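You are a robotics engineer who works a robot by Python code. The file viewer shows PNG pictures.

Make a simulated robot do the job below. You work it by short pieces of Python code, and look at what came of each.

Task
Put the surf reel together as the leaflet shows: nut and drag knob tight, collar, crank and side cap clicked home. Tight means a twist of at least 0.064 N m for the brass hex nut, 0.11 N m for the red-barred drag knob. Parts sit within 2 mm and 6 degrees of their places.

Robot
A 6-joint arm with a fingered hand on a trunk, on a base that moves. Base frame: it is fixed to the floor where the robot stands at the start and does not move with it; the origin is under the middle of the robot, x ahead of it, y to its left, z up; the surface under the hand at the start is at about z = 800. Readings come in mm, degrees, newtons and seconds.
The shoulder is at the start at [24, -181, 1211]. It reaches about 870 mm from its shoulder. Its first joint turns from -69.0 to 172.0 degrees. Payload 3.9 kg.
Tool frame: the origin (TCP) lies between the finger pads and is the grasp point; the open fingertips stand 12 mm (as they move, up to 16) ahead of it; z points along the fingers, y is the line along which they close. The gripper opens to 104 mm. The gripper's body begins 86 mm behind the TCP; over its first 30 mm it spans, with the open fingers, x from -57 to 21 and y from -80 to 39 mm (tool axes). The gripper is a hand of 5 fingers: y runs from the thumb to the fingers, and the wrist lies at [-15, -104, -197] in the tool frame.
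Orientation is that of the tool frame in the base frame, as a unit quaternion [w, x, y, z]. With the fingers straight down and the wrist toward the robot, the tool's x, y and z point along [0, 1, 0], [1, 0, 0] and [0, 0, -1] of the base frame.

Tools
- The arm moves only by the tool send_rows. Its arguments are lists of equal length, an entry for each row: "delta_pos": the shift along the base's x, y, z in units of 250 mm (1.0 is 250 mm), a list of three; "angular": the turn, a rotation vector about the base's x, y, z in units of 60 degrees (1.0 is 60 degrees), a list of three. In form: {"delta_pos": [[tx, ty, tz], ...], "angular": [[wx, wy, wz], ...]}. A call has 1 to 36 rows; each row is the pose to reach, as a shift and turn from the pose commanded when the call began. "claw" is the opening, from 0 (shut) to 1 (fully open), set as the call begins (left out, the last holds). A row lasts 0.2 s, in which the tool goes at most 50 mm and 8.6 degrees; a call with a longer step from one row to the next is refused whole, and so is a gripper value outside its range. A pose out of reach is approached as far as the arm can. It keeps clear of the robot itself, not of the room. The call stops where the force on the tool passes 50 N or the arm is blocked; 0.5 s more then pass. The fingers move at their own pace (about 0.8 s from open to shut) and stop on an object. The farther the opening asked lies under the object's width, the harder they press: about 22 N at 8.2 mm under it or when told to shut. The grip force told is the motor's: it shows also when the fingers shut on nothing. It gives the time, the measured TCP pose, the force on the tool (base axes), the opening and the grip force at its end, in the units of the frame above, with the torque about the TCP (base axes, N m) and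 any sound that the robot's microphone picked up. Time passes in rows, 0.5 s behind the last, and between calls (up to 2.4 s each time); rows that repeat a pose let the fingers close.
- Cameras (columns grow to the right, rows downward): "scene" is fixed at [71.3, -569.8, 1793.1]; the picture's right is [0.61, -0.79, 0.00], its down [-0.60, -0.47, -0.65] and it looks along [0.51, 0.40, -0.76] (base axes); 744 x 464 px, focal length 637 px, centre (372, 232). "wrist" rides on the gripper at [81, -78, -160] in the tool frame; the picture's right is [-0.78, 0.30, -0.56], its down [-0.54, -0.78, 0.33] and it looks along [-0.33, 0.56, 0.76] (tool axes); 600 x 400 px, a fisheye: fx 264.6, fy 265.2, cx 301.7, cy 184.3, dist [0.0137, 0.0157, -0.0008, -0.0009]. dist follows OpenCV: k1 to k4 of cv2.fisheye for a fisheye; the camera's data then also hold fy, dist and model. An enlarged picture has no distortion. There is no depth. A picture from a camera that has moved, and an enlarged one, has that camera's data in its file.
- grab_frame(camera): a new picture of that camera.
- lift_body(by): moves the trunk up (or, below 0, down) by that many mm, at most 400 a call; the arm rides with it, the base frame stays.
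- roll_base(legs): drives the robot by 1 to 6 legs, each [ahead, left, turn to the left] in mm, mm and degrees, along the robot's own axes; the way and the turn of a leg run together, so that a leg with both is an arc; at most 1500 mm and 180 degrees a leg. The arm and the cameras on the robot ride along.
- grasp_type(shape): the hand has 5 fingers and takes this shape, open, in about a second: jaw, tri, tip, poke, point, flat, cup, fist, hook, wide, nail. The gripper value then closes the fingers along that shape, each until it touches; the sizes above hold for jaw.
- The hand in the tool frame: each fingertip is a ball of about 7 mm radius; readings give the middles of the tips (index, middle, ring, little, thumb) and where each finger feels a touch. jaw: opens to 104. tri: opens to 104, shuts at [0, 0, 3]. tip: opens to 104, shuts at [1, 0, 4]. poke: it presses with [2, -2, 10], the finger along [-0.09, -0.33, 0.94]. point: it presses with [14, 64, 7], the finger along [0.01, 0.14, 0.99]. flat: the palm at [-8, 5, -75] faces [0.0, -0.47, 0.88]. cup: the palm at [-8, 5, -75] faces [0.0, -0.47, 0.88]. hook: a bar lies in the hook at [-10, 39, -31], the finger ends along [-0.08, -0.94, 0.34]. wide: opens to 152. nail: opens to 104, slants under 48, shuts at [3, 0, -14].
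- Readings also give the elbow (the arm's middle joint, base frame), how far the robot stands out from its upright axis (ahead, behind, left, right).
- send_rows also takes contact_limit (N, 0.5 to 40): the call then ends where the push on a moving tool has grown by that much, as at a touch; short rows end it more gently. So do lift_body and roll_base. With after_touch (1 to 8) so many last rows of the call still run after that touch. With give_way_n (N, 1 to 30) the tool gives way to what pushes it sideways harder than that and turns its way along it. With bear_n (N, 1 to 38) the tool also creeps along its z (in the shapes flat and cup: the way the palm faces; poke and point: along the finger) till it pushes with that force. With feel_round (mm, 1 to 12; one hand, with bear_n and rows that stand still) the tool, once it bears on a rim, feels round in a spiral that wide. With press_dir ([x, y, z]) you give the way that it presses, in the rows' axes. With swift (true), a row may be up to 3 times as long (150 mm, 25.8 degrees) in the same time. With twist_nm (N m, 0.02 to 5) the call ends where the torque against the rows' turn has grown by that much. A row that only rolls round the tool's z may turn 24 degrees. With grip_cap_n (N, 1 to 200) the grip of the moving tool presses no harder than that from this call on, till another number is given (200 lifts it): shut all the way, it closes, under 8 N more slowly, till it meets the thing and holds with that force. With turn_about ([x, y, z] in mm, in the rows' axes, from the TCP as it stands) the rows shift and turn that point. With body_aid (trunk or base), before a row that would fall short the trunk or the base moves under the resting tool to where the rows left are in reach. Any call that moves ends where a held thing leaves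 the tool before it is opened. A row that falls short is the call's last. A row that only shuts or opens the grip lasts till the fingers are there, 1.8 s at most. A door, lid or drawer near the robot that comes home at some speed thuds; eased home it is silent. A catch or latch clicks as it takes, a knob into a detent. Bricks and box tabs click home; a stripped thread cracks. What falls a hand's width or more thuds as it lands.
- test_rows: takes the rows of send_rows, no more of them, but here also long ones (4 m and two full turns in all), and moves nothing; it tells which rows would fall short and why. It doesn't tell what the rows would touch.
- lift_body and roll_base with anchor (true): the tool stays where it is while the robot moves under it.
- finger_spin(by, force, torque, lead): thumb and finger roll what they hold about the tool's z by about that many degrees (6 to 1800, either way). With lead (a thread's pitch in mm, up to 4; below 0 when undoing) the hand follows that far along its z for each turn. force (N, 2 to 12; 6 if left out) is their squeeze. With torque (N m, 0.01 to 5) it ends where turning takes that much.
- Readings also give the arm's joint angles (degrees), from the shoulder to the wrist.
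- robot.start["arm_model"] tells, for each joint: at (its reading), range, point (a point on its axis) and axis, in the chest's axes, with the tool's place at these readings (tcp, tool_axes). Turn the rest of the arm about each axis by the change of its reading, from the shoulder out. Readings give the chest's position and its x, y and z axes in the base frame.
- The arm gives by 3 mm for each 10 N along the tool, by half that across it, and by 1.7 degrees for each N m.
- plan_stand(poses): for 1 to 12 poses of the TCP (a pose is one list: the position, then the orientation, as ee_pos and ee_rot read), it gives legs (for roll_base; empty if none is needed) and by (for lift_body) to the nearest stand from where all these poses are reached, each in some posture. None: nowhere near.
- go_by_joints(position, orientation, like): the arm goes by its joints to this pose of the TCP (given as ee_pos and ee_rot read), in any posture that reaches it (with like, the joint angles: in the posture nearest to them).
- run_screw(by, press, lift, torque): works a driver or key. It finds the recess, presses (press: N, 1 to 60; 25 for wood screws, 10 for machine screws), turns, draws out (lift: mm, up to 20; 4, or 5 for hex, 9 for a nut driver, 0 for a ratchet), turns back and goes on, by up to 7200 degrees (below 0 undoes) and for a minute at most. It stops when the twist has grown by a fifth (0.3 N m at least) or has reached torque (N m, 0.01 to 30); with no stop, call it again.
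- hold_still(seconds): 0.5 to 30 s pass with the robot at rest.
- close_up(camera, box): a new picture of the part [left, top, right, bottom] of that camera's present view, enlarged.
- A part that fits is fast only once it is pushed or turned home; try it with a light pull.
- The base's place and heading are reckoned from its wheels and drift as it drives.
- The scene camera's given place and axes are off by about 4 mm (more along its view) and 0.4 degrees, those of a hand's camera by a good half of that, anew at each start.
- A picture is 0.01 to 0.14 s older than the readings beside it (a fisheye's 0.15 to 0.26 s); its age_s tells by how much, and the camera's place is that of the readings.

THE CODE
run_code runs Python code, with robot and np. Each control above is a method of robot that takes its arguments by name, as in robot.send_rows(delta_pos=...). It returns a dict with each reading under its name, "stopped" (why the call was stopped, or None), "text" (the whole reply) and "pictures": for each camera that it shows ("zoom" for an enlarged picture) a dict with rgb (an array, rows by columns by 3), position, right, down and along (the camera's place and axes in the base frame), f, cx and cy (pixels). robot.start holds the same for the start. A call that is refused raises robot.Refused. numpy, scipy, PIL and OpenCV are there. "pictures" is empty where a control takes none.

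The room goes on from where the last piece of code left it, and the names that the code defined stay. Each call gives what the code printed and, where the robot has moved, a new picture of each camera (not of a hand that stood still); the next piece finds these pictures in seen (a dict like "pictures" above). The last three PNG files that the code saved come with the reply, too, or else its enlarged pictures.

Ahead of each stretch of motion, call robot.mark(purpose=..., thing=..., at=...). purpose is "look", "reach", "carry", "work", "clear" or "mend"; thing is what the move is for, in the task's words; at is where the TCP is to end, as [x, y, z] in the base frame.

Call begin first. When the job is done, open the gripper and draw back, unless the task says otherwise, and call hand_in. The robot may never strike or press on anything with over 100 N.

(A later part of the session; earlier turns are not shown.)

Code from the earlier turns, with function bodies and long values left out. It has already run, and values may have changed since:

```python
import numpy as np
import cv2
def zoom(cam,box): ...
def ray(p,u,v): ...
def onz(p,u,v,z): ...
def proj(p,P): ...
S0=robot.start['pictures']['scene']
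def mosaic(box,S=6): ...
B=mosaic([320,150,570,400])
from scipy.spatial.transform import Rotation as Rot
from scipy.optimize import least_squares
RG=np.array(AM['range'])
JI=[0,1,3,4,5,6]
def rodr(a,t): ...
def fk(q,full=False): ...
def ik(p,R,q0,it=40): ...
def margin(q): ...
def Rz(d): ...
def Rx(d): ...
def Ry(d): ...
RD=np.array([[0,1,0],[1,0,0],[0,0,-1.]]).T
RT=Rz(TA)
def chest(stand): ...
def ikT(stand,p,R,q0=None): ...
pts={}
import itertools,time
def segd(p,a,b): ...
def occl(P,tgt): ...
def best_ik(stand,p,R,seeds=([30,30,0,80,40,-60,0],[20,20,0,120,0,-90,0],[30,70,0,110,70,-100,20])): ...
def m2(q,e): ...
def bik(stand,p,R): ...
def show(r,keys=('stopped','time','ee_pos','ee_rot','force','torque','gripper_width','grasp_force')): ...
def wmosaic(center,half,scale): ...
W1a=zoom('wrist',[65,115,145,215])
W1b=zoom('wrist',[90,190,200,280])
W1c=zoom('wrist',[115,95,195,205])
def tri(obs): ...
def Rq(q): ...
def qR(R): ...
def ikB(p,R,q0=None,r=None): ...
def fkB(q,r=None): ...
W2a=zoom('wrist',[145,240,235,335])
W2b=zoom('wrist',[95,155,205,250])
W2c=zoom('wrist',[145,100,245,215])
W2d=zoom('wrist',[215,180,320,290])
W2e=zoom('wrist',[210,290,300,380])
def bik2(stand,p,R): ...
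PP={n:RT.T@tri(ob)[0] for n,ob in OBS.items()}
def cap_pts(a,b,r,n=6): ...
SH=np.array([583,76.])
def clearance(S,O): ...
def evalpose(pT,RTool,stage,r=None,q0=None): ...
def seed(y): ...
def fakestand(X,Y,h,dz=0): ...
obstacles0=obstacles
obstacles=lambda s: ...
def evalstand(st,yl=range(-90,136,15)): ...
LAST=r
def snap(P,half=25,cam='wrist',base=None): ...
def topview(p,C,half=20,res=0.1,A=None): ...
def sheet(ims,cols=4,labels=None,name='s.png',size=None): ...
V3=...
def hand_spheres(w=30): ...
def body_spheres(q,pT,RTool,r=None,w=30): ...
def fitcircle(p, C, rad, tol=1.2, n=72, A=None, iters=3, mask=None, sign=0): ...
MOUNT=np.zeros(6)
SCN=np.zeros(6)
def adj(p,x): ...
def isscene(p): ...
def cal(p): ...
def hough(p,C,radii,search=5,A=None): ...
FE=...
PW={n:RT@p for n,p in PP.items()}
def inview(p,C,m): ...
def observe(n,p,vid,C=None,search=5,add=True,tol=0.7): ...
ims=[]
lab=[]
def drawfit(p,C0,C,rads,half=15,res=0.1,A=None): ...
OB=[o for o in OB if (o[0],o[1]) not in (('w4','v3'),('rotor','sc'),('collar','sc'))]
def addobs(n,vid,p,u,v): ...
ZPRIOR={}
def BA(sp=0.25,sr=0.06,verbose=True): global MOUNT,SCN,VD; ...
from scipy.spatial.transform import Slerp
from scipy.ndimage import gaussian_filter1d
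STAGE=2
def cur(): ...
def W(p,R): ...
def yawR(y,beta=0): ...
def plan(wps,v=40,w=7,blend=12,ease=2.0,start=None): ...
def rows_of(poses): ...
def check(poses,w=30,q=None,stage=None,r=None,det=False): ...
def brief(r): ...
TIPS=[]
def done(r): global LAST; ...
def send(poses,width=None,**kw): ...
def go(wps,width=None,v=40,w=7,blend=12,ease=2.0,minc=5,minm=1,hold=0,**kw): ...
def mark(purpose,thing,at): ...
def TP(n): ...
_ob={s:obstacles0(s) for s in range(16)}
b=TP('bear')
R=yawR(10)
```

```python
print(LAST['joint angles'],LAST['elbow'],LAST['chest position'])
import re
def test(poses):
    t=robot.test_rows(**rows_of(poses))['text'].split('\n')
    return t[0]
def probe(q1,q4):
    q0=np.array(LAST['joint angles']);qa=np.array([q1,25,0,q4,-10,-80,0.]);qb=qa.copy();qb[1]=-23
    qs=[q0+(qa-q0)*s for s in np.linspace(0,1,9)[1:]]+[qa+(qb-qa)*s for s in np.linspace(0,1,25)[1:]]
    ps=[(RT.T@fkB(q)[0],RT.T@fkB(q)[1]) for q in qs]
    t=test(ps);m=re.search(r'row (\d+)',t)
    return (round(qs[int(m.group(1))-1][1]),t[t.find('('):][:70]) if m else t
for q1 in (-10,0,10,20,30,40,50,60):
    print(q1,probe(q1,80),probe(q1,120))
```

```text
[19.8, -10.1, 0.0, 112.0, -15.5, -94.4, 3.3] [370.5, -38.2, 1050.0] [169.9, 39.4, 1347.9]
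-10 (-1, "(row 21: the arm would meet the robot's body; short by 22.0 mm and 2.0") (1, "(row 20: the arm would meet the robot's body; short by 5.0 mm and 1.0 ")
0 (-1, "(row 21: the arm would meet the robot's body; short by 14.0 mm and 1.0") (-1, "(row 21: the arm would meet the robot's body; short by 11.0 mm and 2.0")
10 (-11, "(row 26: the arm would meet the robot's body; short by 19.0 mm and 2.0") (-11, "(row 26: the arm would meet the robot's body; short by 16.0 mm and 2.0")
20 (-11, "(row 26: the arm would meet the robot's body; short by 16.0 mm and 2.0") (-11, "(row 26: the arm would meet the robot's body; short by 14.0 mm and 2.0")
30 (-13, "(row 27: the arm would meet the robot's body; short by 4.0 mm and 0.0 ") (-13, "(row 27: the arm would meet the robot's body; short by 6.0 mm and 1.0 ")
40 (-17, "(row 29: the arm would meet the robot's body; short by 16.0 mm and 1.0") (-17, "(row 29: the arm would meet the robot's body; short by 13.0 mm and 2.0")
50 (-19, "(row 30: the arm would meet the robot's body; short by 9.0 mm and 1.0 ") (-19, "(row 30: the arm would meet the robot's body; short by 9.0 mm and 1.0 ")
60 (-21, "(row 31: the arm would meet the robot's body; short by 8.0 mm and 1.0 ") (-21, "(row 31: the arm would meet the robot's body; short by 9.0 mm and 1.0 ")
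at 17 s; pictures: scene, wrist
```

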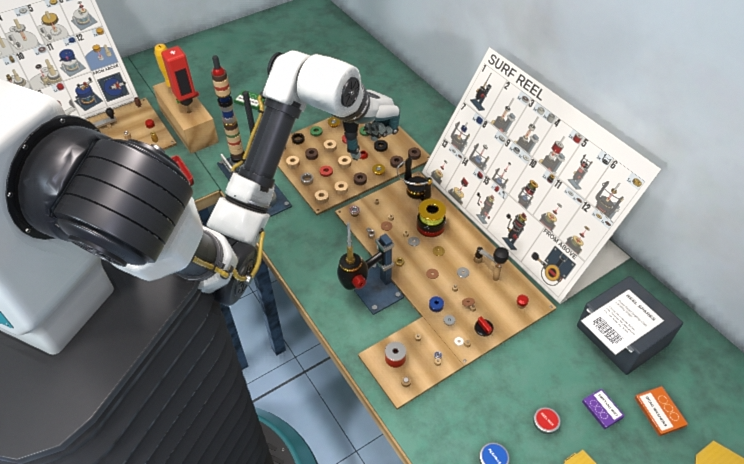

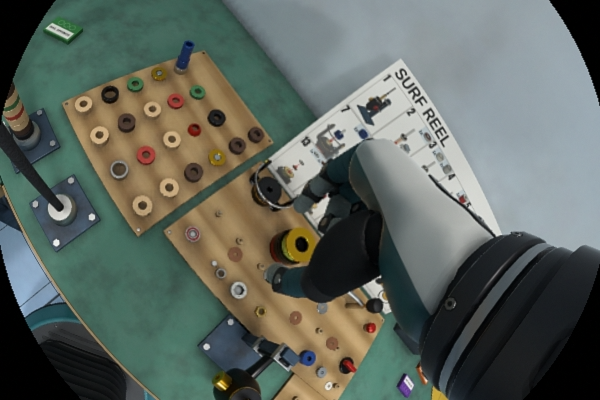

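```python
for q1 in (2,4,6,8): print(q1,probe(q1,110))
def q2min(q1): return np.interp(q1,[-20,2,8,20,30,40,50,60,70],[3,1,-9,-9.5,-12,-15,-17.5,-19.5,-21])
def margin(q): return min(min(min(q[i]-RG[i,0],RG[i,1]-q[i]) for i in JI),q[1]-q2min(q[0]))
for n in PW: PP[n]=TP(n)
def table(r=None,yaws=list(range(-90,151,15))):
    print('yaw     ',' '.join('%7d'%y for y in yaws))
    for n,stg in dict(bear=2,sleeve=3,clutch=3,collar=4,nut=6,blue=7,gear=8,white=9,bb=9,spool=9,w1=11,w2=11,w3=11,w4=11,w5=11,w6=11,knob=14,hub=15,cap=15).items():
        out=[]
        for y in yaws:
            m,c,q,_=evalpose(PP[n],Rz(y)@RD,stg,r,q0=seed(y));out.append('%3d/%3d'%(m,c) if m>-99 else '      -')
        print('%-8s'%n,' '.join(out))
    for z in (950,1030,1060,1085):
        o=[evalpose(np.r_[SH,z],Rz(y)@RD,0,r,q0=seed(y)) for y in yaws]
        print('%-8s'%z,' '.join('%3d(%2d)'%(x[0],x[2][1]) if x[0]>-99 else '      -' for x in o))
table()
```

```text
2 (-3, "(row 22: the arm would meet the robot's body; short by 17.0 mm and 2.0")
4 (-5, "(row 23: the arm would meet the robot's body; short by 18.0 mm and 2.0")
6 (-5, "(row 23: the arm would meet the robot's body; short by 10.0 mm and 1.0")
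8 (-11, "(row 26: the arm would meet the robot's body; short by 15.0 mm and 2.0")
yaw          -90     -75     -60     -45     -30     -15       0      15      30      45      60      75      90     105     120     135     150
bear           -   0/-10  -3/-19  -5/ -9  -6/ 10  -6/ 32  -5/ 40  -3/ 51   0/ 52   3/ 38   7/ 27  10/ 18  13/  6  16/  6  18/ 10  20/ 37       -
sleeve     3/ 42   0/ 33  -2/ 32  -3/ 31  -2/ 34  -1/ 35  -2/ 28  -1/  3   1/ -7   7/-11  15/-15  19/-26  21/-22  21/-17  22/-11  17/ -5  15/ 20
clutch     4/ 10   1/  2   0/  0   0/  3   0/  5   0/  1  -2/ -6  -1/-23   2/-33   8/-37  16/-33  24/-17  26/-10  26/  0  21/  6  15/  1  11/  4
collar     4/ -7   5/ 18   5/ 11   7/  0  11/ 19  17/ 50  24/ 81  22/ 91  19/ 86  17/ 82  17/ 76  20/ 73  27/ 72  36/ 71  42/ 63  28/ 57  14/ 55
nut        7/-24   5/-21   4/-21   5/-25   3/-30   0/-43   1/-51   5/-50  10/-40  14/-37  19/-23  27/-17  32/  9  30/ 13  21/ 12  14/  1   9/  1
blue      11/-38  17/-32  11/-32   9/-44  12/-48  15/-30  20/-12  25/-19  30/  1  35/ 32  39/ 61  41/ 57  40/ 51  33/ 47  21/ 47  12/ 46   5/ 38
gear      11/-38  17/-35  13/-39  15/-49  18/-24  22/  2  26/  2  32/ 13  37/ 41  42/ 72  46/ 95  46/ 90  45/ 85  34/ 83  22/ 85  12/ 77   5/ 70
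white     14/-26  17/-22  18/-30  20/ -9  23/ 20  27/ 29  32/ 32  37/ 53  39/ 83  40/114  44/131  50/125  48/122  35/121  23/119  13/111   7/106
bb        10/-41  15/-36  16/ -7  18/ 20  21/  8  26/ 10  32/ 34  30/ 65  28/ 95  28/126  31/122  37/118  45/117  45/116  31/108  18/103   9/101
spool          -  15/ 36  12/ 15  11/  3  11/ -7  12/-20  14/-30  17/-22  21/-16  25/ -9  28/  5  31/ 15  34/ 31  21/ 81       -       -       -
w1             -   5/ 55   2/ 52   1/ 57   0/ 55   1/ 38   3/ 16   6/  6   9/-18  13/-39  17/-43  20/-38  22/-25  24/-13  26/  4       -       -
w2        13/ 24  10/ 11   8/ 12   7/  9   7/  2   9/ -9  12/-27  15/-43  19/-64  23/-42  26/-25  28/-13  30/  5  31/  6  18/ 43       -       -
w3        12/  8  15/-23  13/-29  13/-30  14/-38  16/-50  19/-64  22/-44  26/-27  30/-12  32/  1  34/ 28  36/ 38  25/ 50       -       -       -
w4        15/-36  13/-31  13/-33  13/-41  12/-45   9/-59  11/-58  15/-42  20/-16  24/ -3  30/ 17  39/ 47  39/ 47  30/ 42  22/ 38  20/ 32       -
w5        22/-30  20/-56  19/-59  19/-56  21/-43  24/-39  24/-20  26/  1  31/  8  38/ 32  41/ 62  41/ 92  39/ 85       -       -       -       -
w6        19/-43  22/-42  23/-41  20/-32  18/-16  21/ -9  25/  9  29/ 32  34/ 47  38/ 70  40/100  47/111  39/106  28/100  22/ 97       -       -
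knob      15/  3  21/ -2  22/  6  24/  5  27/ 18  31/ 42  36/ 63  41/ 71  45/ 93  49/121  51/153  50/149  41/144  28/141  18/141       -       -
hub            -  24/-14  22/-34  22/-41  23/-43  25/-26  29/ -6  32/ 18  36/ 45  39/ 62  41/ 84  44/ 89       -       -       -       -       -
cap       18/ 17  32/ 11  32/ 23  33/ 38  36/ 51  39/ 69  39/ 93  42/108  49/128  51/154  42/165       -       -       -       -       -       -
950       -8(-13) -12(-16) -19(-18) -21(-19) -21(-19) -18(-16) -13(-11)  -5(-2)   5( 8)   7(21)   8(34)  11(42)  14(46)  19(44)  21(39)   7(34)  -6(28)
1030     -16(-14)  -8(-17) -11(-20) -18(-22) -23(-22) -21(-19) -15(-13)  -4(-3)  -1(12)  -2(36)   0(65)       -   6(78)  11(63)  16(53)   8(44)  -6(36)
1060     -19(-13)  -9(-17) -11(-20) -13(-22) -16(-23) -17(-20) -13(-14)  -4(-3)  -5(14)  -5(47)       -       -       -   9(73)  14(58)   9(48)  -6(39)
1085     -22(-13) -12(-17) -11(-20) -13(-22) -14(-23) -11(-20)  -5(-14)  -3(-3)  -7(16)       -       -       -       -   8(82)  13(62)   9(51)  -6(42)
at 17 s; pictures: scene, wrist
```

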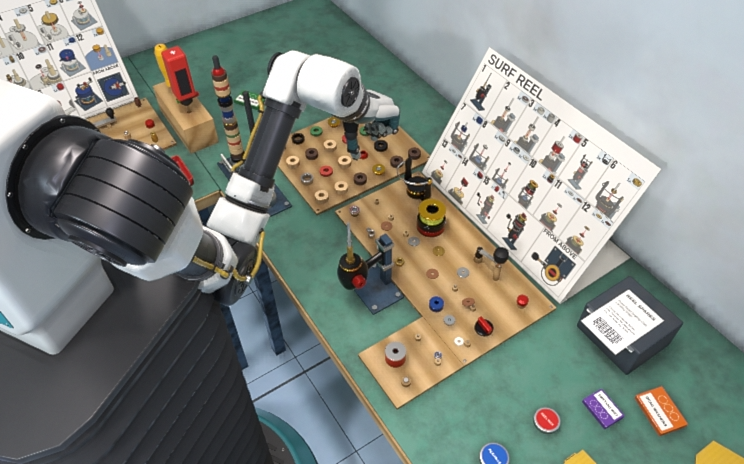

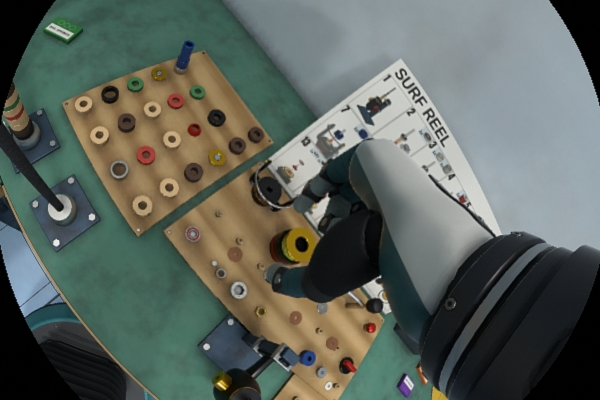

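```python
def fakestand(X,Y,h,dz=0):
    k=min(1.0,-dz/135) if dz<0 else 0
    c=np.array([X,Y,0])+Rz(h)@np.array([-29.9+15*k,-5.8,1348+dz]);C=Rz(h)@Ry(3.07*k)
    return {'chest position':RT@c,'chest axes':(RT@C).T}
STG=dict(bear=2,sleeve=3,clutch=3,collar=4,nut=6,blue=7,spool=9,w1=11,w2=11,w3=11,w4=11,w5=11)
def bestpick(n,r,yl=range(-105,151,15)):
    b=(-99,0)
    for y in yl:
        m,c,q,_=evalpose(PP[n],Rz(y)@RD,STG[n],r,seed(y))
        if m>-99: m=min(m,(q[3]-10)*.5)
        s=min(m*6,c)
        if s>b[0]:b=(s,y)
    return b
t=time.time();out=[]
for st in itertools.product([60,90,120,150],[20,70,120,170],[32,40,48,56]):
    r=fakestand(*st)
    top=np.array([[min(x[0],(80-x[2][1])/2) if x[0]>-99 else -99 for x in (evalpose(np.r_[SH,z],Rz(y)@RD,0,r,seed(y)) for y in (-30,0,30,60,90,120))] for z in (960,1035,1085)])
    if top[:2,:3].min(0).max()<4: continue
    o={n:bestpick(n,r) for n in STG}
    print(st,' '.join('%s:%d@%d'%(n,b[0],b[1]) for n,b in o.items()),top.round().astype(int).tolist())
print(time.time()-t)
```

```text
(60, 20, 32) bear:-10@30 sleeve:35@-15 clutch:5@-30 collar:91@15 nut:-17@60 blue:61@60 spool:-99@0 w1:-99@0 w2:-32@30 w3:-99@0 w4:17@60 w5:-1@15 [[-6, -2, 8, 21, 20, 5], [-7, -3, 9, 17, 12, -2], [-6, -2, 9, 9, 7, -6]]
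(60, 20, 40) bear:55@30 sleeve:35@-15 clutch:5@-30 collar:91@15 nut:9@90 blue:61@60 spool:29@30 w1:13@0 w2:-24@-15 w3:-12@45 w4:47@75 w5:32@45 [[3, 5, 11, 26, 23, 14], [3, 9, 18, 19, 19, 10], [2, 6, 8, 16, 17, 7]]
(60, 20, 48) bear:55@30 sleeve:35@-15 clutch:5@-30 collar:91@15 nut:13@105 blue:61@60 spool:27@45 w1:25@-15 w2:-7@60 w3:1@60 w4:47@75 w5:54@60 [[12, 11, 21, 15, 11, 15], [1, 9, 12, -99, -5, 10], [-7, 0, 7, -99, -99, 7]]
(60, 20, 56) bear:56@30 sleeve:35@-15 clutch:5@-30 collar:81@0 nut:13@105 blue:61@60 spool:44@60 w1:33@-30 w2:-4@-45 w3:1@60 w4:47@90 w5:62@60 [[6, 20, 10, -99, -99, 0], [-7, 9, -99, -99, -99, -99], [-16, 4, -99, -99, -99, -99]]
(60, 70, 32) bear:53@30 sleeve:35@-15 clutch:5@-30 collar:91@15 nut:-17@60 blue:61@60 spool:-99@0 w1:19@0 w2:-15@45 w3:-10@30 w4:17@60 w5:8@30 [[0, 4, 12, 28, 25, 7], [-1, 6, 18, 22, 20, 2], [1, 7, 8, 19, 16, -2]]
(60, 70, 40) bear:54@30 sleeve:35@-15 clutch:5@-30 collar:91@15 nut:9@90 blue:61@60 spool:42@45 w1:36@-15 w2:-3@-30 w3:-12@45 w4:47@75 w5:32@45 [[9, 8, 22, 18, 16, 19], [5, 12, 13, 9, 9, 15], [-3, 2, 9, -99, 4, 13]]
(60, 70, 48) bear:55@30 sleeve:35@-15 clutch:5@-30 collar:91@15 nut:13@105 blue:61@60 spool:49@60 w1:44@-30 w2:5@-45 w3:1@60 w4:47@75 w5:44@60 [[10, 20, 14, -99, -99, 8], [-3, 11, -99, -99, -99, -3], [-11, 3, -99, -99, -99, -99]]
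(60, 120, 32) bear:52@30 sleeve:35@-15 clutch:5@-30 collar:91@15 nut:9@90 blue:61@60 spool:31@30 w1:39@-15 w2:6@-30 w3:-15@30 w4:17@60 w5:8@30 [[8, 7, 23, 21, 20, 10], [8, 14, 15, 15, 15, 7], [1, 4, 11, 11, 13, 4]]
(60, 120, 40) bear:53@30 sleeve:35@-15 clutch:5@-30 collar:91@15 nut:9@90 blue:61@60 spool:32@45 w1:57@-30 w2:16@-45 w3:-12@45 w4:47@75 w5:32@45 [[9, 21, 17, 5, 7, 13], [1, 12, -99, -99, -99, 8], [-7, 5, -99, -99, -99, 4]]
(60, 170, 32) bear:52@30 sleeve:35@-15 clutch:5@-30 collar:91@15 nut:9@90 blue:61@60 spool:25@30 w1:58@-30 w2:24@-45 w3:-16@30 w4:17@60 w5:8@30 [[9, 20, 19, 12, 13, 15], [5, 15, 7, -99, 6, 13], [-3, 7, -99, -99, 1, 11]]
(90, 20, 40) bear:52@30 sleeve:35@-15 clutch:5@-30 collar:91@15 nut:13@105 blue:61@60 spool:50@60 w1:25@-15 w2:-11@60 w3:1@60 w4:47@90 w5:62@60 [[-2, -5, 7, 22, 23, 15], [-2, 3, 14, 14, 19, 12], [-2, 3, 5, 10, 16, 10]]
(90, 20, 48) bear:56@30 sleeve:35@-15 clutch:16@120 collar:91@15 nut:13@105 blue:61@60 spool:51@75 w1:33@-30 w2:8@90 w3:28@75 w4:47@90 w5:74@75 [[2, 5, 16, 16, 10, 14], [1, 8, 7, -99, -99, 7], [-7, -2, 2, -99, -99, 3]]
(90, 20, 56) bear:57@30 sleeve:36@-75 clutch:16@120 collar:81@0 nut:13@105 blue:61@60 spool:51@75 w1:36@-45 w2:8@90 w3:28@75 w4:47@90 w5:92@75 [[5, 17, 12, -99, -99, -9], [-8, 5, -99, -99, -99, -99], [-17, -4, -99, -99, -99, -99]]
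(90, 70, 32) bear:38@45 sleeve:31@-45 clutch:5@-30 collar:91@15 nut:9@90 blue:61@60 spool:35@45 w1:37@-15 w2:-3@-30 w3:-12@45 w4:47@75 w5:32@45 [[-4, -7, 6, 21, 25, 8], [-5, 1, 15, 16, 21, 3], [-5, 1, 5, 12, 19, 1]]
(90, 70, 40) bear:54@30 sleeve:35@-15 clutch:5@-30 collar:91@15 nut:13@105 blue:61@60 spool:37@60 w1:45@-30 w2:4@-45 w3:1@60 w4:47@90 w5:62@60 [[-1, 3, 17, 18, 15, 18], [5, 10, 8, 5, 5, 13], [-2, 0, 3, -99, -99, 11]]
(90, 70, 48) bear:55@30 sleeve:35@-15 clutch:16@120 collar:82@15 nut:13@105 blue:61@60 spool:49@75 w1:48@-45 w2:10@-60 w3:28@75 w4:47@90 w5:66@75 [[7, 17, 13, -99, -99, 5], [-4, 7, -99, -99, -99, -99], [-12, -2, -99, -99, -99, -99]]
(90, 120, 32) bear:47@30 sleeve:35@-15 clutch:5@-30 collar:91@15 nut:13@105 blue:61@60 spool:32@60 w1:58@-30 w2:16@-45 w3:1@60 w4:47@75 w5:32@45 [[-3, 3, 18, 20, 18, 13], [4, 10, 10, 13, 12, 11], [1, 2, 6, 5, 9, 9]]
(90, 120, 40) bear:53@30 sleeve:35@-15 clutch:16@120 collar:91@15 nut:13@105 blue:61@60 spool:32@60 w1:57@-45 w2:22@-60 w3:1@60 w4:47@90 w5:62@60 [[5, 17, 14, -99, 2, 11], [1, 8, -99, -99, -99, 3], [-8, 1, -99, -99, -99, -3]]
(90, 170, 32) bear:52@30 sleeve:35@-15 clutch:10@-90 collar:91@15 nut:13@105 blue:61@60 spool:50@60 w1:58@-30 w2:36@-60 w3:1@60 w4:44@75 w5:32@45 [[4, 17, 16, 9, 10, 16], [4, 9, -99, -99, -5, 11], [-4, 5, -99, -99, -99, 8]]
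(120, 120, 32) bear:38@45 sleeve:34@-75 clutch:16@120 collar:91@15 nut:13@120 blue:61@60 spool:50@75 w1:45@-45 w2:22@-60 w3:28@75 w4:47@90 w5:62@60 [[-11, -2, 14, 16, 17, 16], [-2, 0, 5, 7, 9, 16], [-1, 1, 0, -99, 2, 14]]
(120, 170, 32) bear:52@30 sleeve:43@-90 clutch:20@-105 collar:91@15 nut:13@120 blue:61@60 spool:44@-60 w1:56@-45 w2:34@-75 w3:28@75 w4:47@90 w5:62@60 [[0, 13, 12, 4, 6, 14], [4, 5, -99, -99, -99, 7], [-5, 0, -99, -99, -99, 3]]
26.346737384796143
at 17 s; pictures: none, as the robot has not moved
```

```python
for st in [(100,120,34),(100,95,37),(85,125,33)]:
    print(st);table(fakestand(*st),yaws=list(range(-105,136,15)))
```

```text
b      25/ -3  25/-11  30/ -5  34/  1  36/  5  30/ 16  33/ 38  37/ 61  41/ 71  45/ 93  47/121  57/153  42/149       -       -       -       -
hub            -       -       -       -  20/-14  30/-27  31/-23  33/-11  36/ 12  40/ 39  31/ 62       -       -       -       -       -       -
cap            -       -       -       -  23/ 17  35/ 35  41/ 56  43/ 78  39/103  18/123       -       -       -       -       -       -       -
950      -17(-1) -10(-3)  -1(-4)   3(-5)  -2(-5)  -4(-3)  -1( 0)   4( 6)  12(14)  16(24)  17(35)  19(44)  22(48)  27(48)  32(45)  18(40)   5(35)
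1030     -27( 0) -19(-2) -11(-4)  -3(-5)   2(-5)   5(-3)   4( 0)   6( 7)   8(19)   6(36)   7(55)  10(73)  14(74)  19(66)  25(58)  18(50)   3(43)
1060     -30( 0) -22(-2) -14(-4)  -7(-5)  -1(-5)   2(-3)   4( 0)   6( 8)   5(21)   3(42)       -       -       -  17(75)  23(63)  18(53)   2(45)
1085     -32( 0) -24(-1) -17(-3) -10(-5)  -4(-5)  -1(-3)   0( 0)   0( 8)   3(23)   1(49)       -       -       -  16(86)  22(66)  18(56)   2(47)
(100, 95, 37)
yaw         -105     -90     -75     -60     -45     -30     -15       0      15      30      45      60      75      90     105     120     135
bear           -       -       -       -   6/ -2   4/ 16   3/ 37   4/ 40   6/ 51   8/ 53  12/ 39  16/ 27  19/ 21  23/ 20  16/ 40       -       -
sleeve         -       -  12/ 35   8/ 32   7/ 31   6/ 34   6/ 35   8/ 28  11/  4  15/ -6  19/-11  22/-14  25/-20  28/-11  30/  0       -       -
clutch         -       -  13/  2  10/  0   9/  3   8/  5  10/  1  12/ -6  15/-22  19/-33  23/-37  27/-29  29/-17  31/-10  33/  0  17/ 16       -
collar    -3/-29   3/ -5  11/ 19  13/ 11  15/  0  18/ 19  24/ 50  30/ 81  28/ 91  26/ 86  24/ 82  25/ 76  30/ 73  37/ 72  46/ 71  38/ 63  24/ 57
nut            -  18/-24  15/-21  13/-21  12/-25  13/-30  15/-44  18/-51  20/-50  23/-41  29/-36  33/-21  35/-17  36/  9  33/ 13  18/ 13       -
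blue      13/-43  17/-35  22/-31  24/-34  24/-46  18/-47  21/-28  25/-11  29/-19  33/  1  38/ 32  40/ 61  45/ 57  42/ 51  31/ 47  22/ 47       -
gear      13/-44  17/-38  22/-36  28/-41  21/-48  23/-22  26/  3  30/  2  35/ 13  39/ 41  43/ 72  46/ 95  46/ 90  43/ 85  30/ 83  22/ 85       -
white     14/-21  19/-25  25/-23  24/-29  24/ -8  27/ 20  31/ 29  35/ 32  39/ 53  43/ 83  47/114  49/131  49/125  43/122  30/121       -       -
bb         7/-29  13/-43  20/-35  21/ -5  23/ 21  26/  8  30/ 10  35/ 34  37/ 65  36/ 95  37/126  41/122  48/118  51/117  38/116  25/108  15/103
spool          -       -       -       -  18/ 28  21/  5  21/-12  23/-17  25/-10  28/ -2  32/ 12  36/ 32       -       -       -       -       -
w1             -       -       -       -  12/ 57  11/ 50  11/ 39  12/ 17  14/  3  17/-20  20/-38  24/-32  28/-19  29/ -3       -       -       -
w2             -       -       -  12/ 23  17/  8  16/ -2  17/-14  18/-30  21/-43  24/-58  28/-34  32/-18  35/-13       -       -       -       -
w3             -       -       -   1/ -8  22/-32  21/-36  22/-49  24/-66  27/-46  30/-31  34/-12  38/  1       -       -       -       -       -
w4             -   5/-11  22/-33  20/-35  20/-42  21/-47  24/-60  27/-59  29/-42  33/-16  38/ -3  40/ 17  41/ 47  40/ 47       -       -       -
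w5             -       -       -  25/-49  26/-58  27/-45  28/-39  31/-20  34/  1  38/  8  41/ 32  41/ 62       -       -       -       -       -
w6             -  25/-32  29/-41  28/-42  29/-31  32/-16  31/ -9  30/  8  32/ 31  37/ 47  45/ 70  50/100  44/111       -       -       -       -
knob      21/  0  22/ -4  27/ -2  33/  4  33/  5  30/ 18  34/ 41  38/ 63  42/ 71  46/ 93  48/121  50/153  48/149  26/144       -       -       -
hub            -       -       -       -  24/-18  31/-26  32/-24  34/ -8  37/ 15  40/ 43  39/ 62       -       -       -       -       -       -
cap            -       -       -       -  30/ 25  39/ 44  41/ 65  44/ 86  46/108  37/128       -       -       -       -       -       -       -
950      -19( 0) -11(-3)  -3(-4)   3(-5)  -1(-5)  -5(-4)  -2(-1)   2( 4)  10(12)  16(22)  16(33)  18(42)  21(48)  26(49)  31(46)  21(42)   8(36)
1030     -28( 0) -21(-2) -12(-4)  -5(-5)   1(-5)   4(-4)   4(-1)   5( 5)   8(16)   6(32)   7(51)   9(72)  13(78)  18(69)  24(60)  22(52)   6(45)
1060     -32( 0) -24(-1) -16(-3)  -8(-5)  -2(-5)   2(-4)   4( 0)   5( 6)   6(18)   3(37)   4(72)       -       -  16(81)  22(65)  22(55)   6(47)
1085     -34( 0) -26(-1) -18(-3) -11(-4)  -5(-5)  -1(-4)   0( 0)   0( 6)   3(19)   1(42)       -       -       -       -  21(70)  21(58)   5(49)
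(85, 125, 33)
yaw         -105     -90     -75     -60     -45     -30     -15       0      15      30      45      60      75      90     105     120     135
bear           -       -       -       -   7/ -3   4/ 13   4/ 34   4/ 40   6/ 51   9/ 52  13/ 38  16/ 27  20/ 28  24/ 37       -       -       -
sleeve         -       -       -   9/ 32   7/ 31   6/ 34   7/ 35   9/ 28  12/  3  15/ -7  19/-11  22/-14  25/-14  28/ -4  25/  0       -       -
clutch         -       -  13/  2  10/  0   9/  3   9/  5  10/  1  13/ -6  16/-23  19/-33  23/-37  26/-29  29/-17  32/-10  29/  0       -       -
collar     0/-31   6/ -8  14/ 18  15/ 11  17/  0  21/ 19  26/ 50  32/ 81  33/ 91  31/ 86  31/ 82  34/ 76  40/ 73  48/ 72  43/ 71  28/ 63  16/ 57
nut            -   3/-24  16/-21  14/-21  13/-25  14/-30  16/-43  18/-51  22/-50  26/-37  30/-30  32/-19  34/-17  36/  9  21/ 13       -       -
blue      21/-30  22/-30  23/-29  23/-30  25/-43  25/-48  22/-33  25/-18  29/-19  33/  1  36/ 32  46/ 61  48/ 57  37/ 51       -       -       -
gear      20/-33  22/-35  27/-30  28/-37  29/-48  24/-28  26/ -3  30/  2  34/ 13  38/ 41  41/ 72  47/ 95  48/ 90  36/ 85       -       -       -
white     21/-26  24/-28  30/-24  32/-30  25/-13  27/ 13  30/ 29  34/ 32  38/ 53  42/ 83  45/114  46/131  48/125  32/122       -       -       -
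bb        12/-35  17/-38  24/-40  22/-10  24/ 17  27/  8  31/ 10  35/ 34  39/ 65  44/ 95  47/122  50/122  49/118  43/117  30/116  20/108       -
spool          -       -       -       -       -  22/ 17  22/  0  23/ -9  26/ -3  29/  7  33/ 26       -       -       -       -       -       -
w1             -       -       -       -  13/ 57  11/ 58  11/ 38  12/ 16  14/  5  18/-11  21/-31  25/-21  29/ -4       -       -       -       -
w2             -       -       -       -  18/ 16  17/  5  17/ -7  19/-26  22/-42  25/-50  29/-31  32/ -9       -       -       -       -       -
w3             -       -       -       -  18/-22  22/-35  23/-42  25/-59  28/-49  31/-31  35/-12  16/  1       -       -       -       -       -
w4             -       -  21/-23  21/-31  20/-37  21/-43  23/-58  26/-57  30/-41  33/-17  36/ -3  39/ 17  40/ 47       -       -       -       -
w5             -       -       -       -  27/-56  28/-54  29/-39  31/-27  34/ -4  38/  8  38/ 32       -       -       -       -       -       -
w6             -       -  29/-45  29/-41  29/-37  31/-23  34/ -8  37/  7  41/ 31  44/ 47  46/ 70  42/100       -       -       -       -       -
knob           -  30/-15  33/-10  34/ -1  36/  6  37/ 15  34/ 35  36/ 58  40/ 71  44/ 93  55/121  48/153       -       -       -       -       -
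hub            -       -       -       -       -  22/-19  32/-16  34/ -8  37/ 14  31/ 43       -       -       -       -       -       -       -
cap            -       -       -       -       -  19/ 29  28/ 48  30/ 71       -       -       -       -       -       -       -       -       -
950      -16( 0)  -8(-2)   0(-3)   4(-4)   2(-3)  -1(-2)   0( 1)   6( 7)  14(15)  19(25)  20(35)  22(42)  26(46)  31(45)  28(42)  15(38)   2(33)
1030     -25( 0) -18(-1) -10(-3)  -2(-4)   3(-3)   7(-1)  10( 2)  11( 9)  11(21)   9(36)  10(51)  13(62)  18(64)  23(59)  28(53)  13(46)   0(40)
1060     -28( 0) -21(-1) -13(-3)  -6(-3)   0(-3)   3(-1)   5( 2)   7(10)   8(23)   7(41)   8(61)  11(80)  16(74)  21(65)  27(57)  13(49)  -1(42)
1085     -31( 0) -23(-1) -16(-2)  -9(-3)  -4(-3)   0(-1)   0( 2)   1(10)   6(24)   5(46)       -       -       -  20(69)  26(59)  12(51)  -2(44)
at 17 s; pictures: none, as the robot has not moved
```

```python
mark('reach','red-sealed bearing',[620,225,1035])
r=done(robot.roll_base(legs=[[-58,45,2]]))
print(r['robot x, y, heading'],RT.T@np.r_[r['robot x, y, heading'][:2],0],r['joint angles'])
def survey(names,search=6,show=True,vid=None):
    base=robot.grab_frame(camera='wrist')['pictures']['wrist'];out={};ims=[];lab=[]
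    for n in names:
        uv=proj(base,PW[n])[0]
        if not(8<uv[0]<592 and 8<uv[1]<392): continue
        p=snap(PW[n],max(FE[n])+search+4,base=base)
        C,rad,rms,inl=observe(n,p,vid,search=search,add=False)
        out[n]=(p,C,rad,inl);hf=max(FE[n])+3
        ims.append(drawfit(cal(p),C,C,rad,hf,hf/110));lab.append('%s %.1f %.2f'%(n,rad,inl))
        print(n,'shift',(RT.T@(C-PW[n])).round(2),'r %.2f inl %.2f'%(rad,inl))
    if show: sheet(ims,8,lab)
    return out
SV=survey(['bear','sleeve','clutch','w1','w2','spool','rotor','blue','white','w5'],8)
```

```text
t 18.7 stop: None | T [ 620.   226.6 1034.4] yaw 25.1 tilt [0.  0.1] F [-0.4 -0.3  0. ] M [0.0, -0.01, 0.0] w 38.3 g 0.0 idx [ 0.8 24.5  2.8] thb [ -0.5 -26.3   3.2]
[134.8, 77.9, 15.6] [101.88883903 117.72049304   0.        ] [19.9, -9.9, 0.0, 112.0, -15.3, -94.4, 3.3]
bear shift [ 1.53 -1.05  0.  ] r 9.29 inl 1.00
sleeve shift [ 1.75 -0.4   0.  ] r 5.29 inl 1.00
clutch shift [-3.5   7.24  0.  ] r 7.92 inl 0.53
w1 shift [ 1.61 -0.33  0.  ] r 11.86 inl 0.76
w2 shift [1.4  0.02 0.  ] r 11.79 inl 0.74
spool shift [-4.09  5.53  0.  ] r 12.64 inl 0.54
rotor shift [-5.42  2.37  0.  ] r 5.36 inl 0.46
blue shift [2.27 1.37 0.  ] r 4.52 inl 0.93
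white shift [2.73 1.62 0.  ] r 7.87 inl 0.96
w5 shift [1.51 1.49 0.  ] r 11.90 inl 0.74
at 19 s; pictures: scene, wrist, s.png
```

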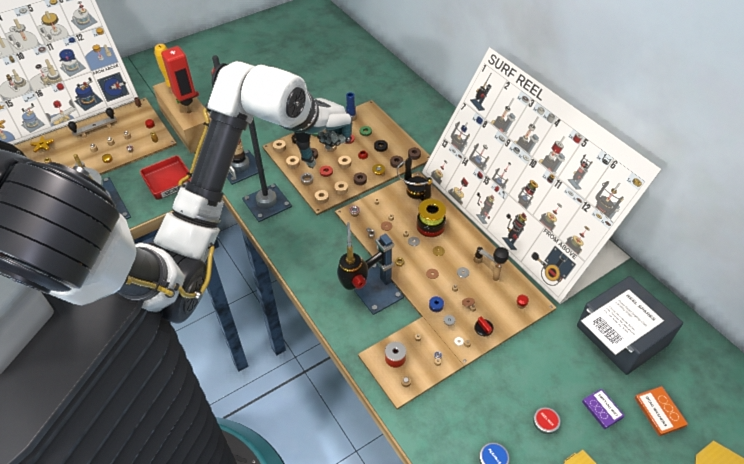

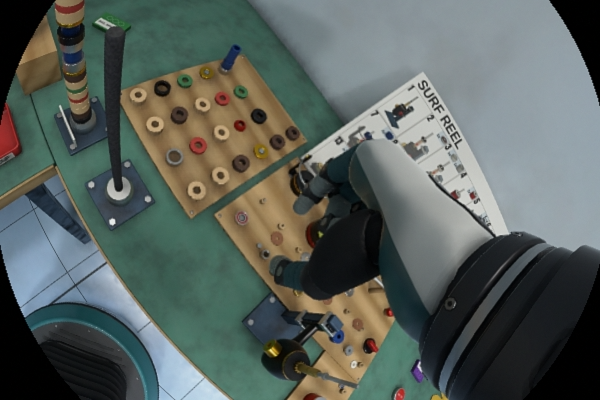

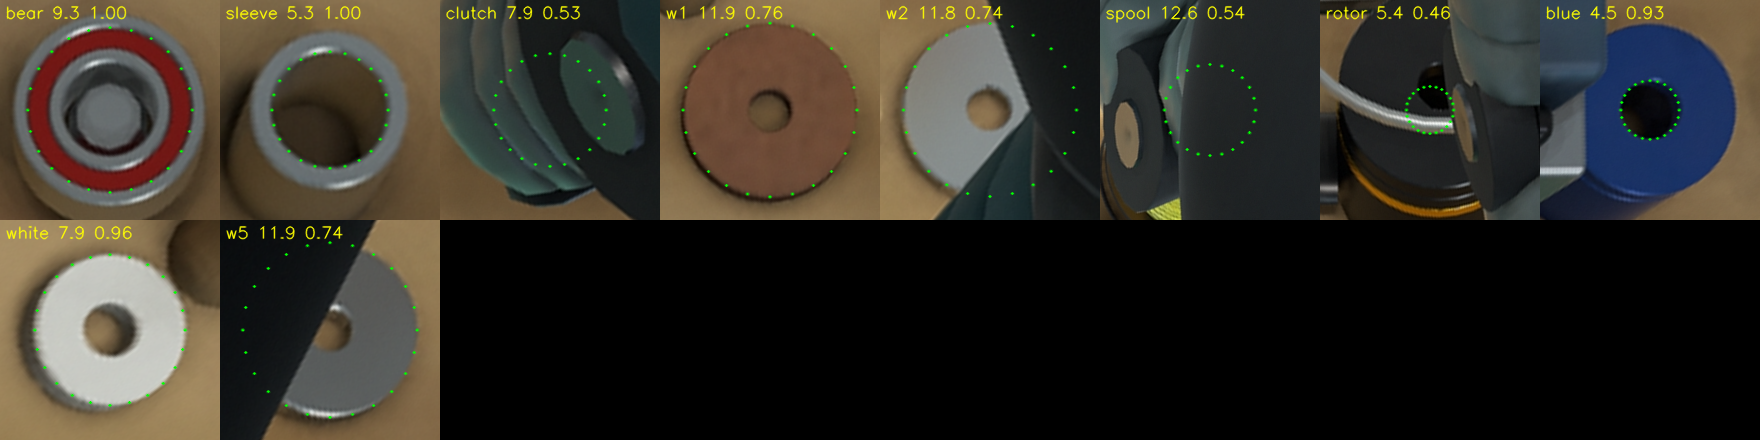

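```python
STAND={'v1':0,'v2':0,'v3':0};CURST=1;STX={0:np.zeros(3)}
PIV=RT@np.array([700,80,0.])
def stx(p,x):
    q=dict(p);R=Rz(x[2]);q['position']=R@(p['position']-PIV)+PIV+[x[0],x[1],0]
    for k in ('right','down','along'):q[k]=R@p[k]
    return q
def BA(sp=0.25,sr=0.06,verbose=True):
    global MOUNT,SCN,VD
    names=sorted({o[0] for o in OB});vids=sorted({o[1] for o in OB if o[1]!='sc'});sts=sorted(s for s in STX if s!=CURST)
    a=12+6*len(vids);b=a+3*len(sts)
    x0=np.r_[MOUNT,SCN,np.zeros(6*len(vids)),np.concatenate([STX[s] for s in sts]),np.concatenate([PW[n] for n in names])]
    def unpack(x): return x[:6],x[6:12],{v:x[12+6*i:18+6*i] for i,v in enumerate(vids)},{s:x[a+3*i:a+3+3*i] for i,s in enumerate(sts)},{n:x[b+3*i:b+3+3*i] for i,n in enumerate(names)}
    rays=[]
    for n,vid,p,u,v,*_ in OB:
        rays.append(np.array([(u-p['cx'])/p['f'],(v-p['cy'])/p['f'],1.]))
    rep={o[1]:o[2] for o in OB}
    def f(x,det=False):
        m,s,vd,sx,P=unpack(x);R=[];cams={}
        for vid,p in rep.items():
            pc=adj(p,s if vid=='sc' else m+vd[vid])
            if vid!='sc' and STAND[vid]!=CURST: pc=stx(pc,sx[STAND[vid]])
            cams[vid]=(pc['position'],np.array([pc['right'],pc['down'],pc['along']]))
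        for o,rr in zip(OB,rays):
            c,M=cams[o[1]];X=M@(P[o[0]]-c);d=rr/np.linalg.norm(rr);e=X-d*(X@d)
            R.append(e/(1 if det else 0.1+np.linalg.norm(X)/5000))
        if det:return R
        R=list(np.concatenate(R))+list(m[:3]/2.5)+list(m[3:]/0.25)+list(s[:3]/25)+list(s[3:]/1.0)
        for v in vd.values():R+=list(v[:3]/sp)+list(v[3:]/sr)
        for v in sx.values():R+=list(v/[20,20,2])
        for n,(z,sg) in ZPRIOR.items():R.append((P[n][2]-z)/sg)
        return np.array(R)
    s=least_squares(f,x0,loss='soft_l1',f_scale=2)
    MOUNT,SCN,VD,sx,P=unpack(s.x);PW.update(P);STX.update(sx)
    if verbose:
        cov=np.linalg.inv(s.jac.T@s.jac);sd=np.sqrt(np.diag(cov))
        print('mount',MOUNT.round(2),'+-',sd[:6].round(2));print('scene',SCN.round(2),'stands',{k:v.round(2) for k,v in sx.items()})
        print({v:VD[v].round(2).tolist() for v in vids[-3:]})
        E=f(s.x,True)
        for i,n in enumerate(names):print(n,(RT.T@P[n]).round(1),sd[b+3*i:b+3+3*i].round(1),[round(float(np.linalg.norm(e)),2) for e,o in zip(E,OB) if o[0]==n])
def accept(SV,names,vid):
    STAND[vid]=CURST
    for n in names:
        p,C,rad,inl=SV[n];u,v=proj(cal(p),C)[0];addobs(n,vid,p,u,v)
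accept(SV,['bear','sleeve','w1','w2','blue','white'],'v4')
BA()
Zs=snap(PW['shaft']-[0,0,25],45);Zb=snap(PW['shaft']-[0,0,75],45)
def tool2base(x): return np.array(LAST['ee_pos'])+Rq(LAST['ee_rot'])@np.array(x,float)
def drawpts(p,Ps,col=(0,255,0),im=None,r=2):
    im=p['rgb'].copy() if im is None else im
    for u,v in proj(cal(p),Ps)-.5:
        if abs(u)<3000 and abs(v)<3000: cv2.circle(im,(int(u*16),int(v*16)),int(r*16),col,-1,cv2.LINE_AA,4)
    return im
def ring(C,rad,n=24,A=None):
    A=RT if A is None else A
    th=np.linspace(0,2*np.pi,n,endpoint=False);return np.array(C)+rad*(np.cos(th)[:,None]*A[:,0]+np.sin(th)[:,None]*A[:,1])
Zf=snap(tool2base([0,0,0]),48);tp=np.array([tool2base(t) for t in LAST['fingertips']])
sheet([drawpts(Zs,[PW['shaft']-[0,0,k] for k in range(0,90,10)]),drawpts(Zb,[PW['shaft']-[0,0,k] for k in range(0,100,10)]),drawpts(Zf,tp)],3)
print(Zs['f'],Zb['f'])
```

```text
mount [ 0.56 -0.21  0.48  0.2  -0.11 -0.57] +- [1.8  1.46 2.13 0.18 0.11 0.14]
scene [12.56 -0.28  2.41 -0.37 -1.02 -0.2 ] stands {0: array([ 2.86, -2.73,  0.25])}
{'v2': [-0.08, 0.06, 0.11, -0.02, -0.03, 0.01], 'v3': [-0.06, 0.04, 0.23, 0.06, -0.01, 0.02], 'v4': [0.16, -0.1, -0.24, -0.02, 0.13, -0.06]}
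bear [697.2 249.2 821. ] [1.7 1.3 3. ] [0.12, 0.11, 0.13, 0.07, 0.15]
blue [704.2 -26.8 820.2] [1.9 1.4 2.7] [0.14, 0.15, 0.18, 0.1, 0.28]
clutch [698.9 143.3 817.5] [1.7 1.3 2.8] [0.04, 0.0, 0.02]
collar [581.7 -75.6 834.7] [1.9 1.4 2.7] [0.12, 0.07]
rotor [842.  231.3 831.9] [1.8 1.5 2.9] [0.22, 0.1, 0.04]
shaft [ 585.3   72.1 1019.4] [1.5 1.3 2.6] [0.03, 0.01, 0.01]
sleeve [694.8 179.8 817.7] [1.6 1.3 2.8] [0.08, 0.01, 0.02, 0.06, 0.05]
spool [809.  135.8 860.3] [1.7 1.5 2.8] [0.19, 0.09, 0.04, 0.02]
w1 [733.8 185.2 809. ] [1.7 1.4 2.9] [0.2, 0.1, 0.08, 0.19, 0.04]
w2 [757.6 121.8 808.7] [1.7 1.4 2.8] [0.02, 0.09, 0.1, 0.13, 0.17]
w3 [784.6  75.2 808.6] [1.8 1.4 2.8] [0.09, 0.05, 0.01]
w4 [741.8  36.7 808.5] [1.8 1.4 2.8] [0.19, 0.05, 0.2]
w5 [792.9   7.4 809. ] [1.9 1.4 2.8] [0.1, 0.07, 0.07]
white [ 694.3 -108.4  808.8] [2.  1.4 2.7] [0.13, 0.11, 0.14, 0.08]
1421.0 1432.2
at 19 s; pictures: s.png
```

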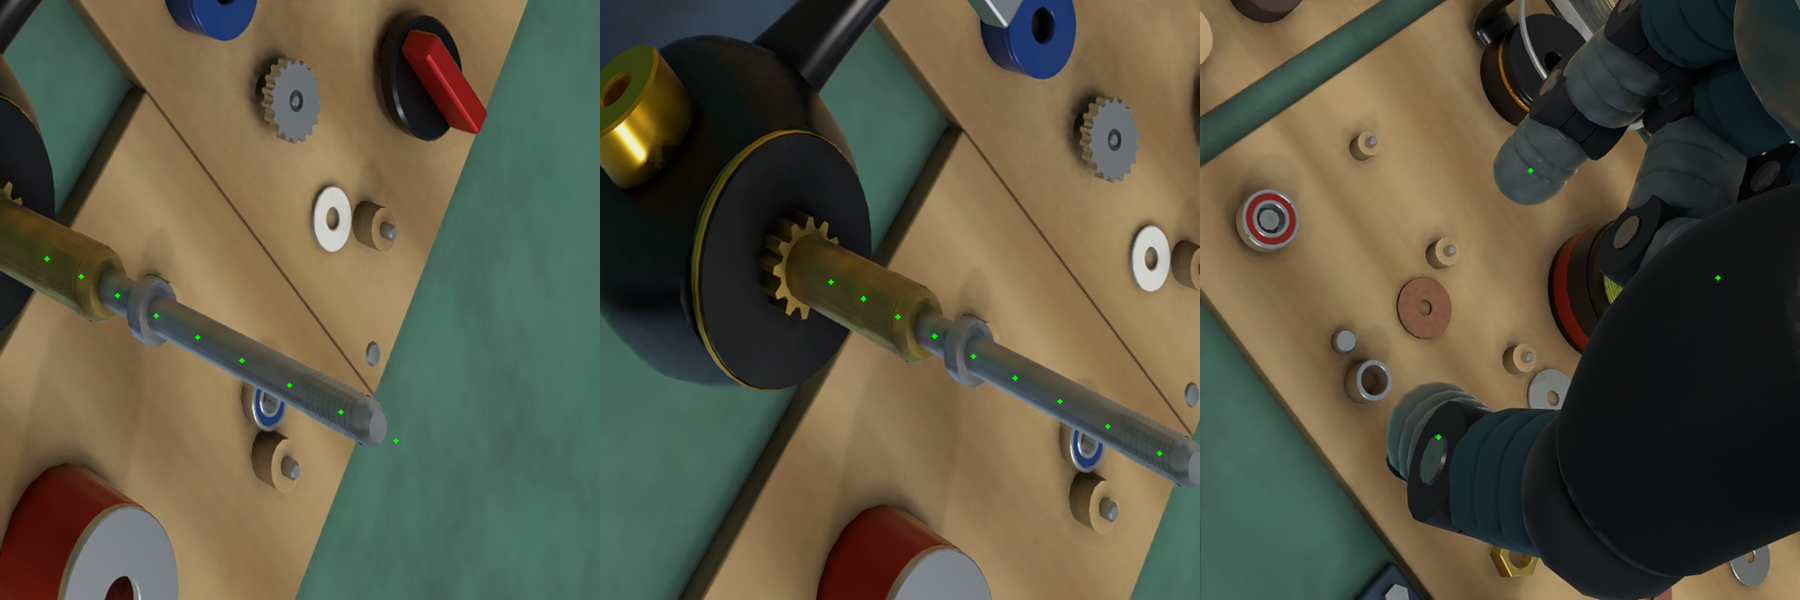

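```python
addobs('shaft','v4',Zs,377.5,427.5)
BA()
SH=TP('shaft')[:2]
def reobst():
    global _ob
    _ob={s:obstacles0(s) for s in range(16)}
reobst()
def go(wps,width=None,v=40,w=7,blend=12,ease=2.0,minc=5,minm=0.5,hold=0,**kw):
    ps=plan(wps,v,w,blend,ease);ps+= [ps[-1]]*hold
    m,c,j=check(ps,w=width if width is not None else LAST['gripper_width'])
    t=test(ps)
    if m<minm or c<minc or j>25 or 'short' in t: raise Exception('path check failed: '+t)
    return send(ps,width,**kw)
b=TP('bear');R=yawR(28)
mark('reach','red-sealed bearing',b)
r=go([W(b+[-10,-5,130],R),W(b+[0,0,28],R)],width=36)
```

```text
mount [-0.86  0.34 -0.86  0.39  0.06 -0.74] +- [1.72 1.42 2.08 0.18 0.09 0.13]
scene [ 9.58  2.98  3.44 -0.2  -0.89 -0.52] stands {0: array([ 3.31, -2.16,  0.18])}
{'v2': [-0.13, 0.05, 0.15, -0.03, 0.01, 0.02], 'v3': [-0.07, 0.06, 0.25, 0.04, -0.02, -0.01], 'v4': [0.22, -0.12, -0.33, -0.0, 0.1, -0.03]}
bear [697.4 250.  820.7] [1.5 1.3 3. ] [0.08, 0.1, 0.12, 0.08, 0.16]
blue [704.9 -26.3 820.8] [1.9 1.3 2.7] [0.16, 0.13, 0.16, 0.1, 0.21]
clutch [699.2 143.9 817.6] [1.6 1.3 2.9] [0.04, 0.04, 0.02]
collar [582.3 -75.3 834.9] [1.9 1.4 2.7] [0.24, 0.14]
rotor [842.2 232.4 832.5] [1.7 1.5 3. ] [0.19, 0.16, 0.06]
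shaft [ 584.9   73.  1018. ] [1.4 1.3 2.6] [0.11, 0.12, 0.03, 0.08]
sleeve [695.1 180.5 817.7] [1.5 1.3 2.9] [0.06, 0.06, 0.02, 0.01, 0.02]
spool [809.3 136.8 860.9] [1.6 1.4 2.8] [0.28, 0.15, 0.09, 0.09]
w1 [734.1 185.9 809.1] [1.6 1.3 2.9] [0.2, 0.1, 0.08, 0.21, 0.04]
w2 [758.  122.6 809.1] [1.7 1.3 2.8] [0.04, 0.08, 0.1, 0.13, 0.15]
w3 [785.1  76.  809.3] [1.8 1.4 2.8] [0.12, 0.06, 0.05]
w4 [742.4  37.4 809. ] [1.8 1.3 2.8] [0.21, 0.06, 0.21]
w5 [793.6   8.2 809.9] [1.9 1.4 2.8] [0.13, 0.09, 0.1]
white [ 695.2 -107.8  809.5] [2.1 1.4 2.7] [0.16, 0.1, 0.19, 0.07]
check: rows 8 margin 1 clearance 61 ('shaft', 50) step 8 q [ 22.  -1.   0.  72.  -6. -57.   8.]
t 20.7 stop: None | T [700.  250.1 849.3] yaw 27.6 tilt [ 0.2 -0.1] F [ 0.3 -0.1 -0.5] M [0.01, 0.01, 0.01] w 38.3 g 0.1 idx [ 0.8 24.5  2.8] thb [ -0.5 -26.3   3.2]
    joints allow a turn about the tool's z of : [90.0, -80.0]
at 21 s; pictures: scene, wrist
```

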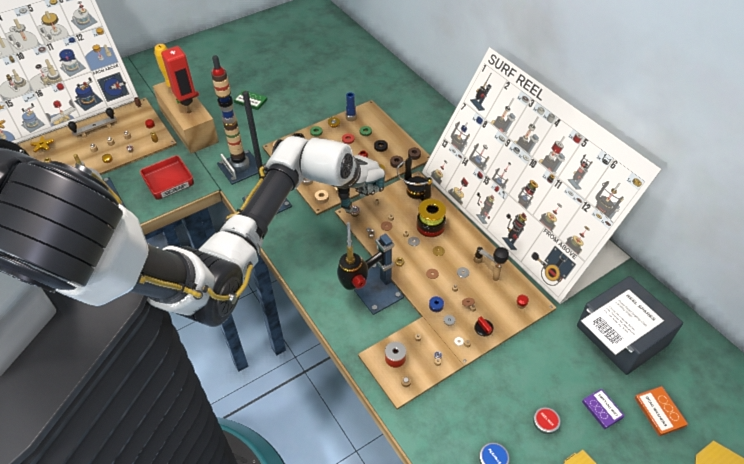

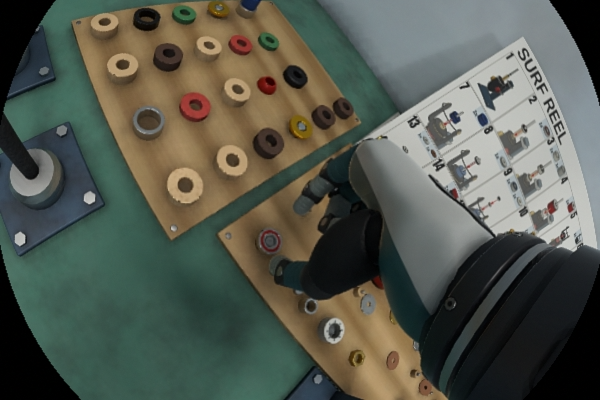

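```python
MT=np.array([81,-78,-160.])
g=robot.grab_frame(camera='wrist');pw=g['pictures']['wrist']
Rc=np.array([pw['right'],pw['down'],pw['along']]).T
print(g['text']);print('cam in tool',Rq(LAST['ee_rot']).T@(pw['position']-np.array(LAST['ee_pos'])),Rq(LAST['ee_rot']).T@Rc)
SV=survey(['bear','sleeve','clutch','w2','w4','w5','w3'],4)
Zf=snap(tool2base([0,0,10]),42);tp=np.array([tool2base(t) for t in LAST['fingertips']])
Zc=snap(tool2base([0,0,0]),45,'scene')
sheet([drawpts(Zf,tp),drawpts(Zc,np.vstack([tp,PW['bear']]))],2,name='f.png')
```

```text
taken
cam in tool [  81.2810626   -79.76086264 -161.05562286] [[-0.77512453 -0.53672028 -0.33329506]
 [ 0.2981491  -0.77579032  0.55609113]
 [-0.55707856  0.33160401  0.76136674]]
bear shift [-2.3   3.58  0.  ] r 9.19 inl 0.40
sleeve shift [-3.12  3.7   0.  ] r 5.46 inl 0.50
clutch shift [-4.78  4.76  0.  ] r 7.59 inl 0.92
w2 shift [-4.59  3.85  0.  ] r 12.26 inl 0.58
w4 shift [2.04 1.1  0.  ] r 11.96 inl 0.58
w5 shift [-2.13 -3.74  0.  ] r 11.83 inl 0.57
w3 shift [-3.87  1.96  0.  ] r 12.22 inl 0.60
at 21 s; pictures: s.png, f.png
```

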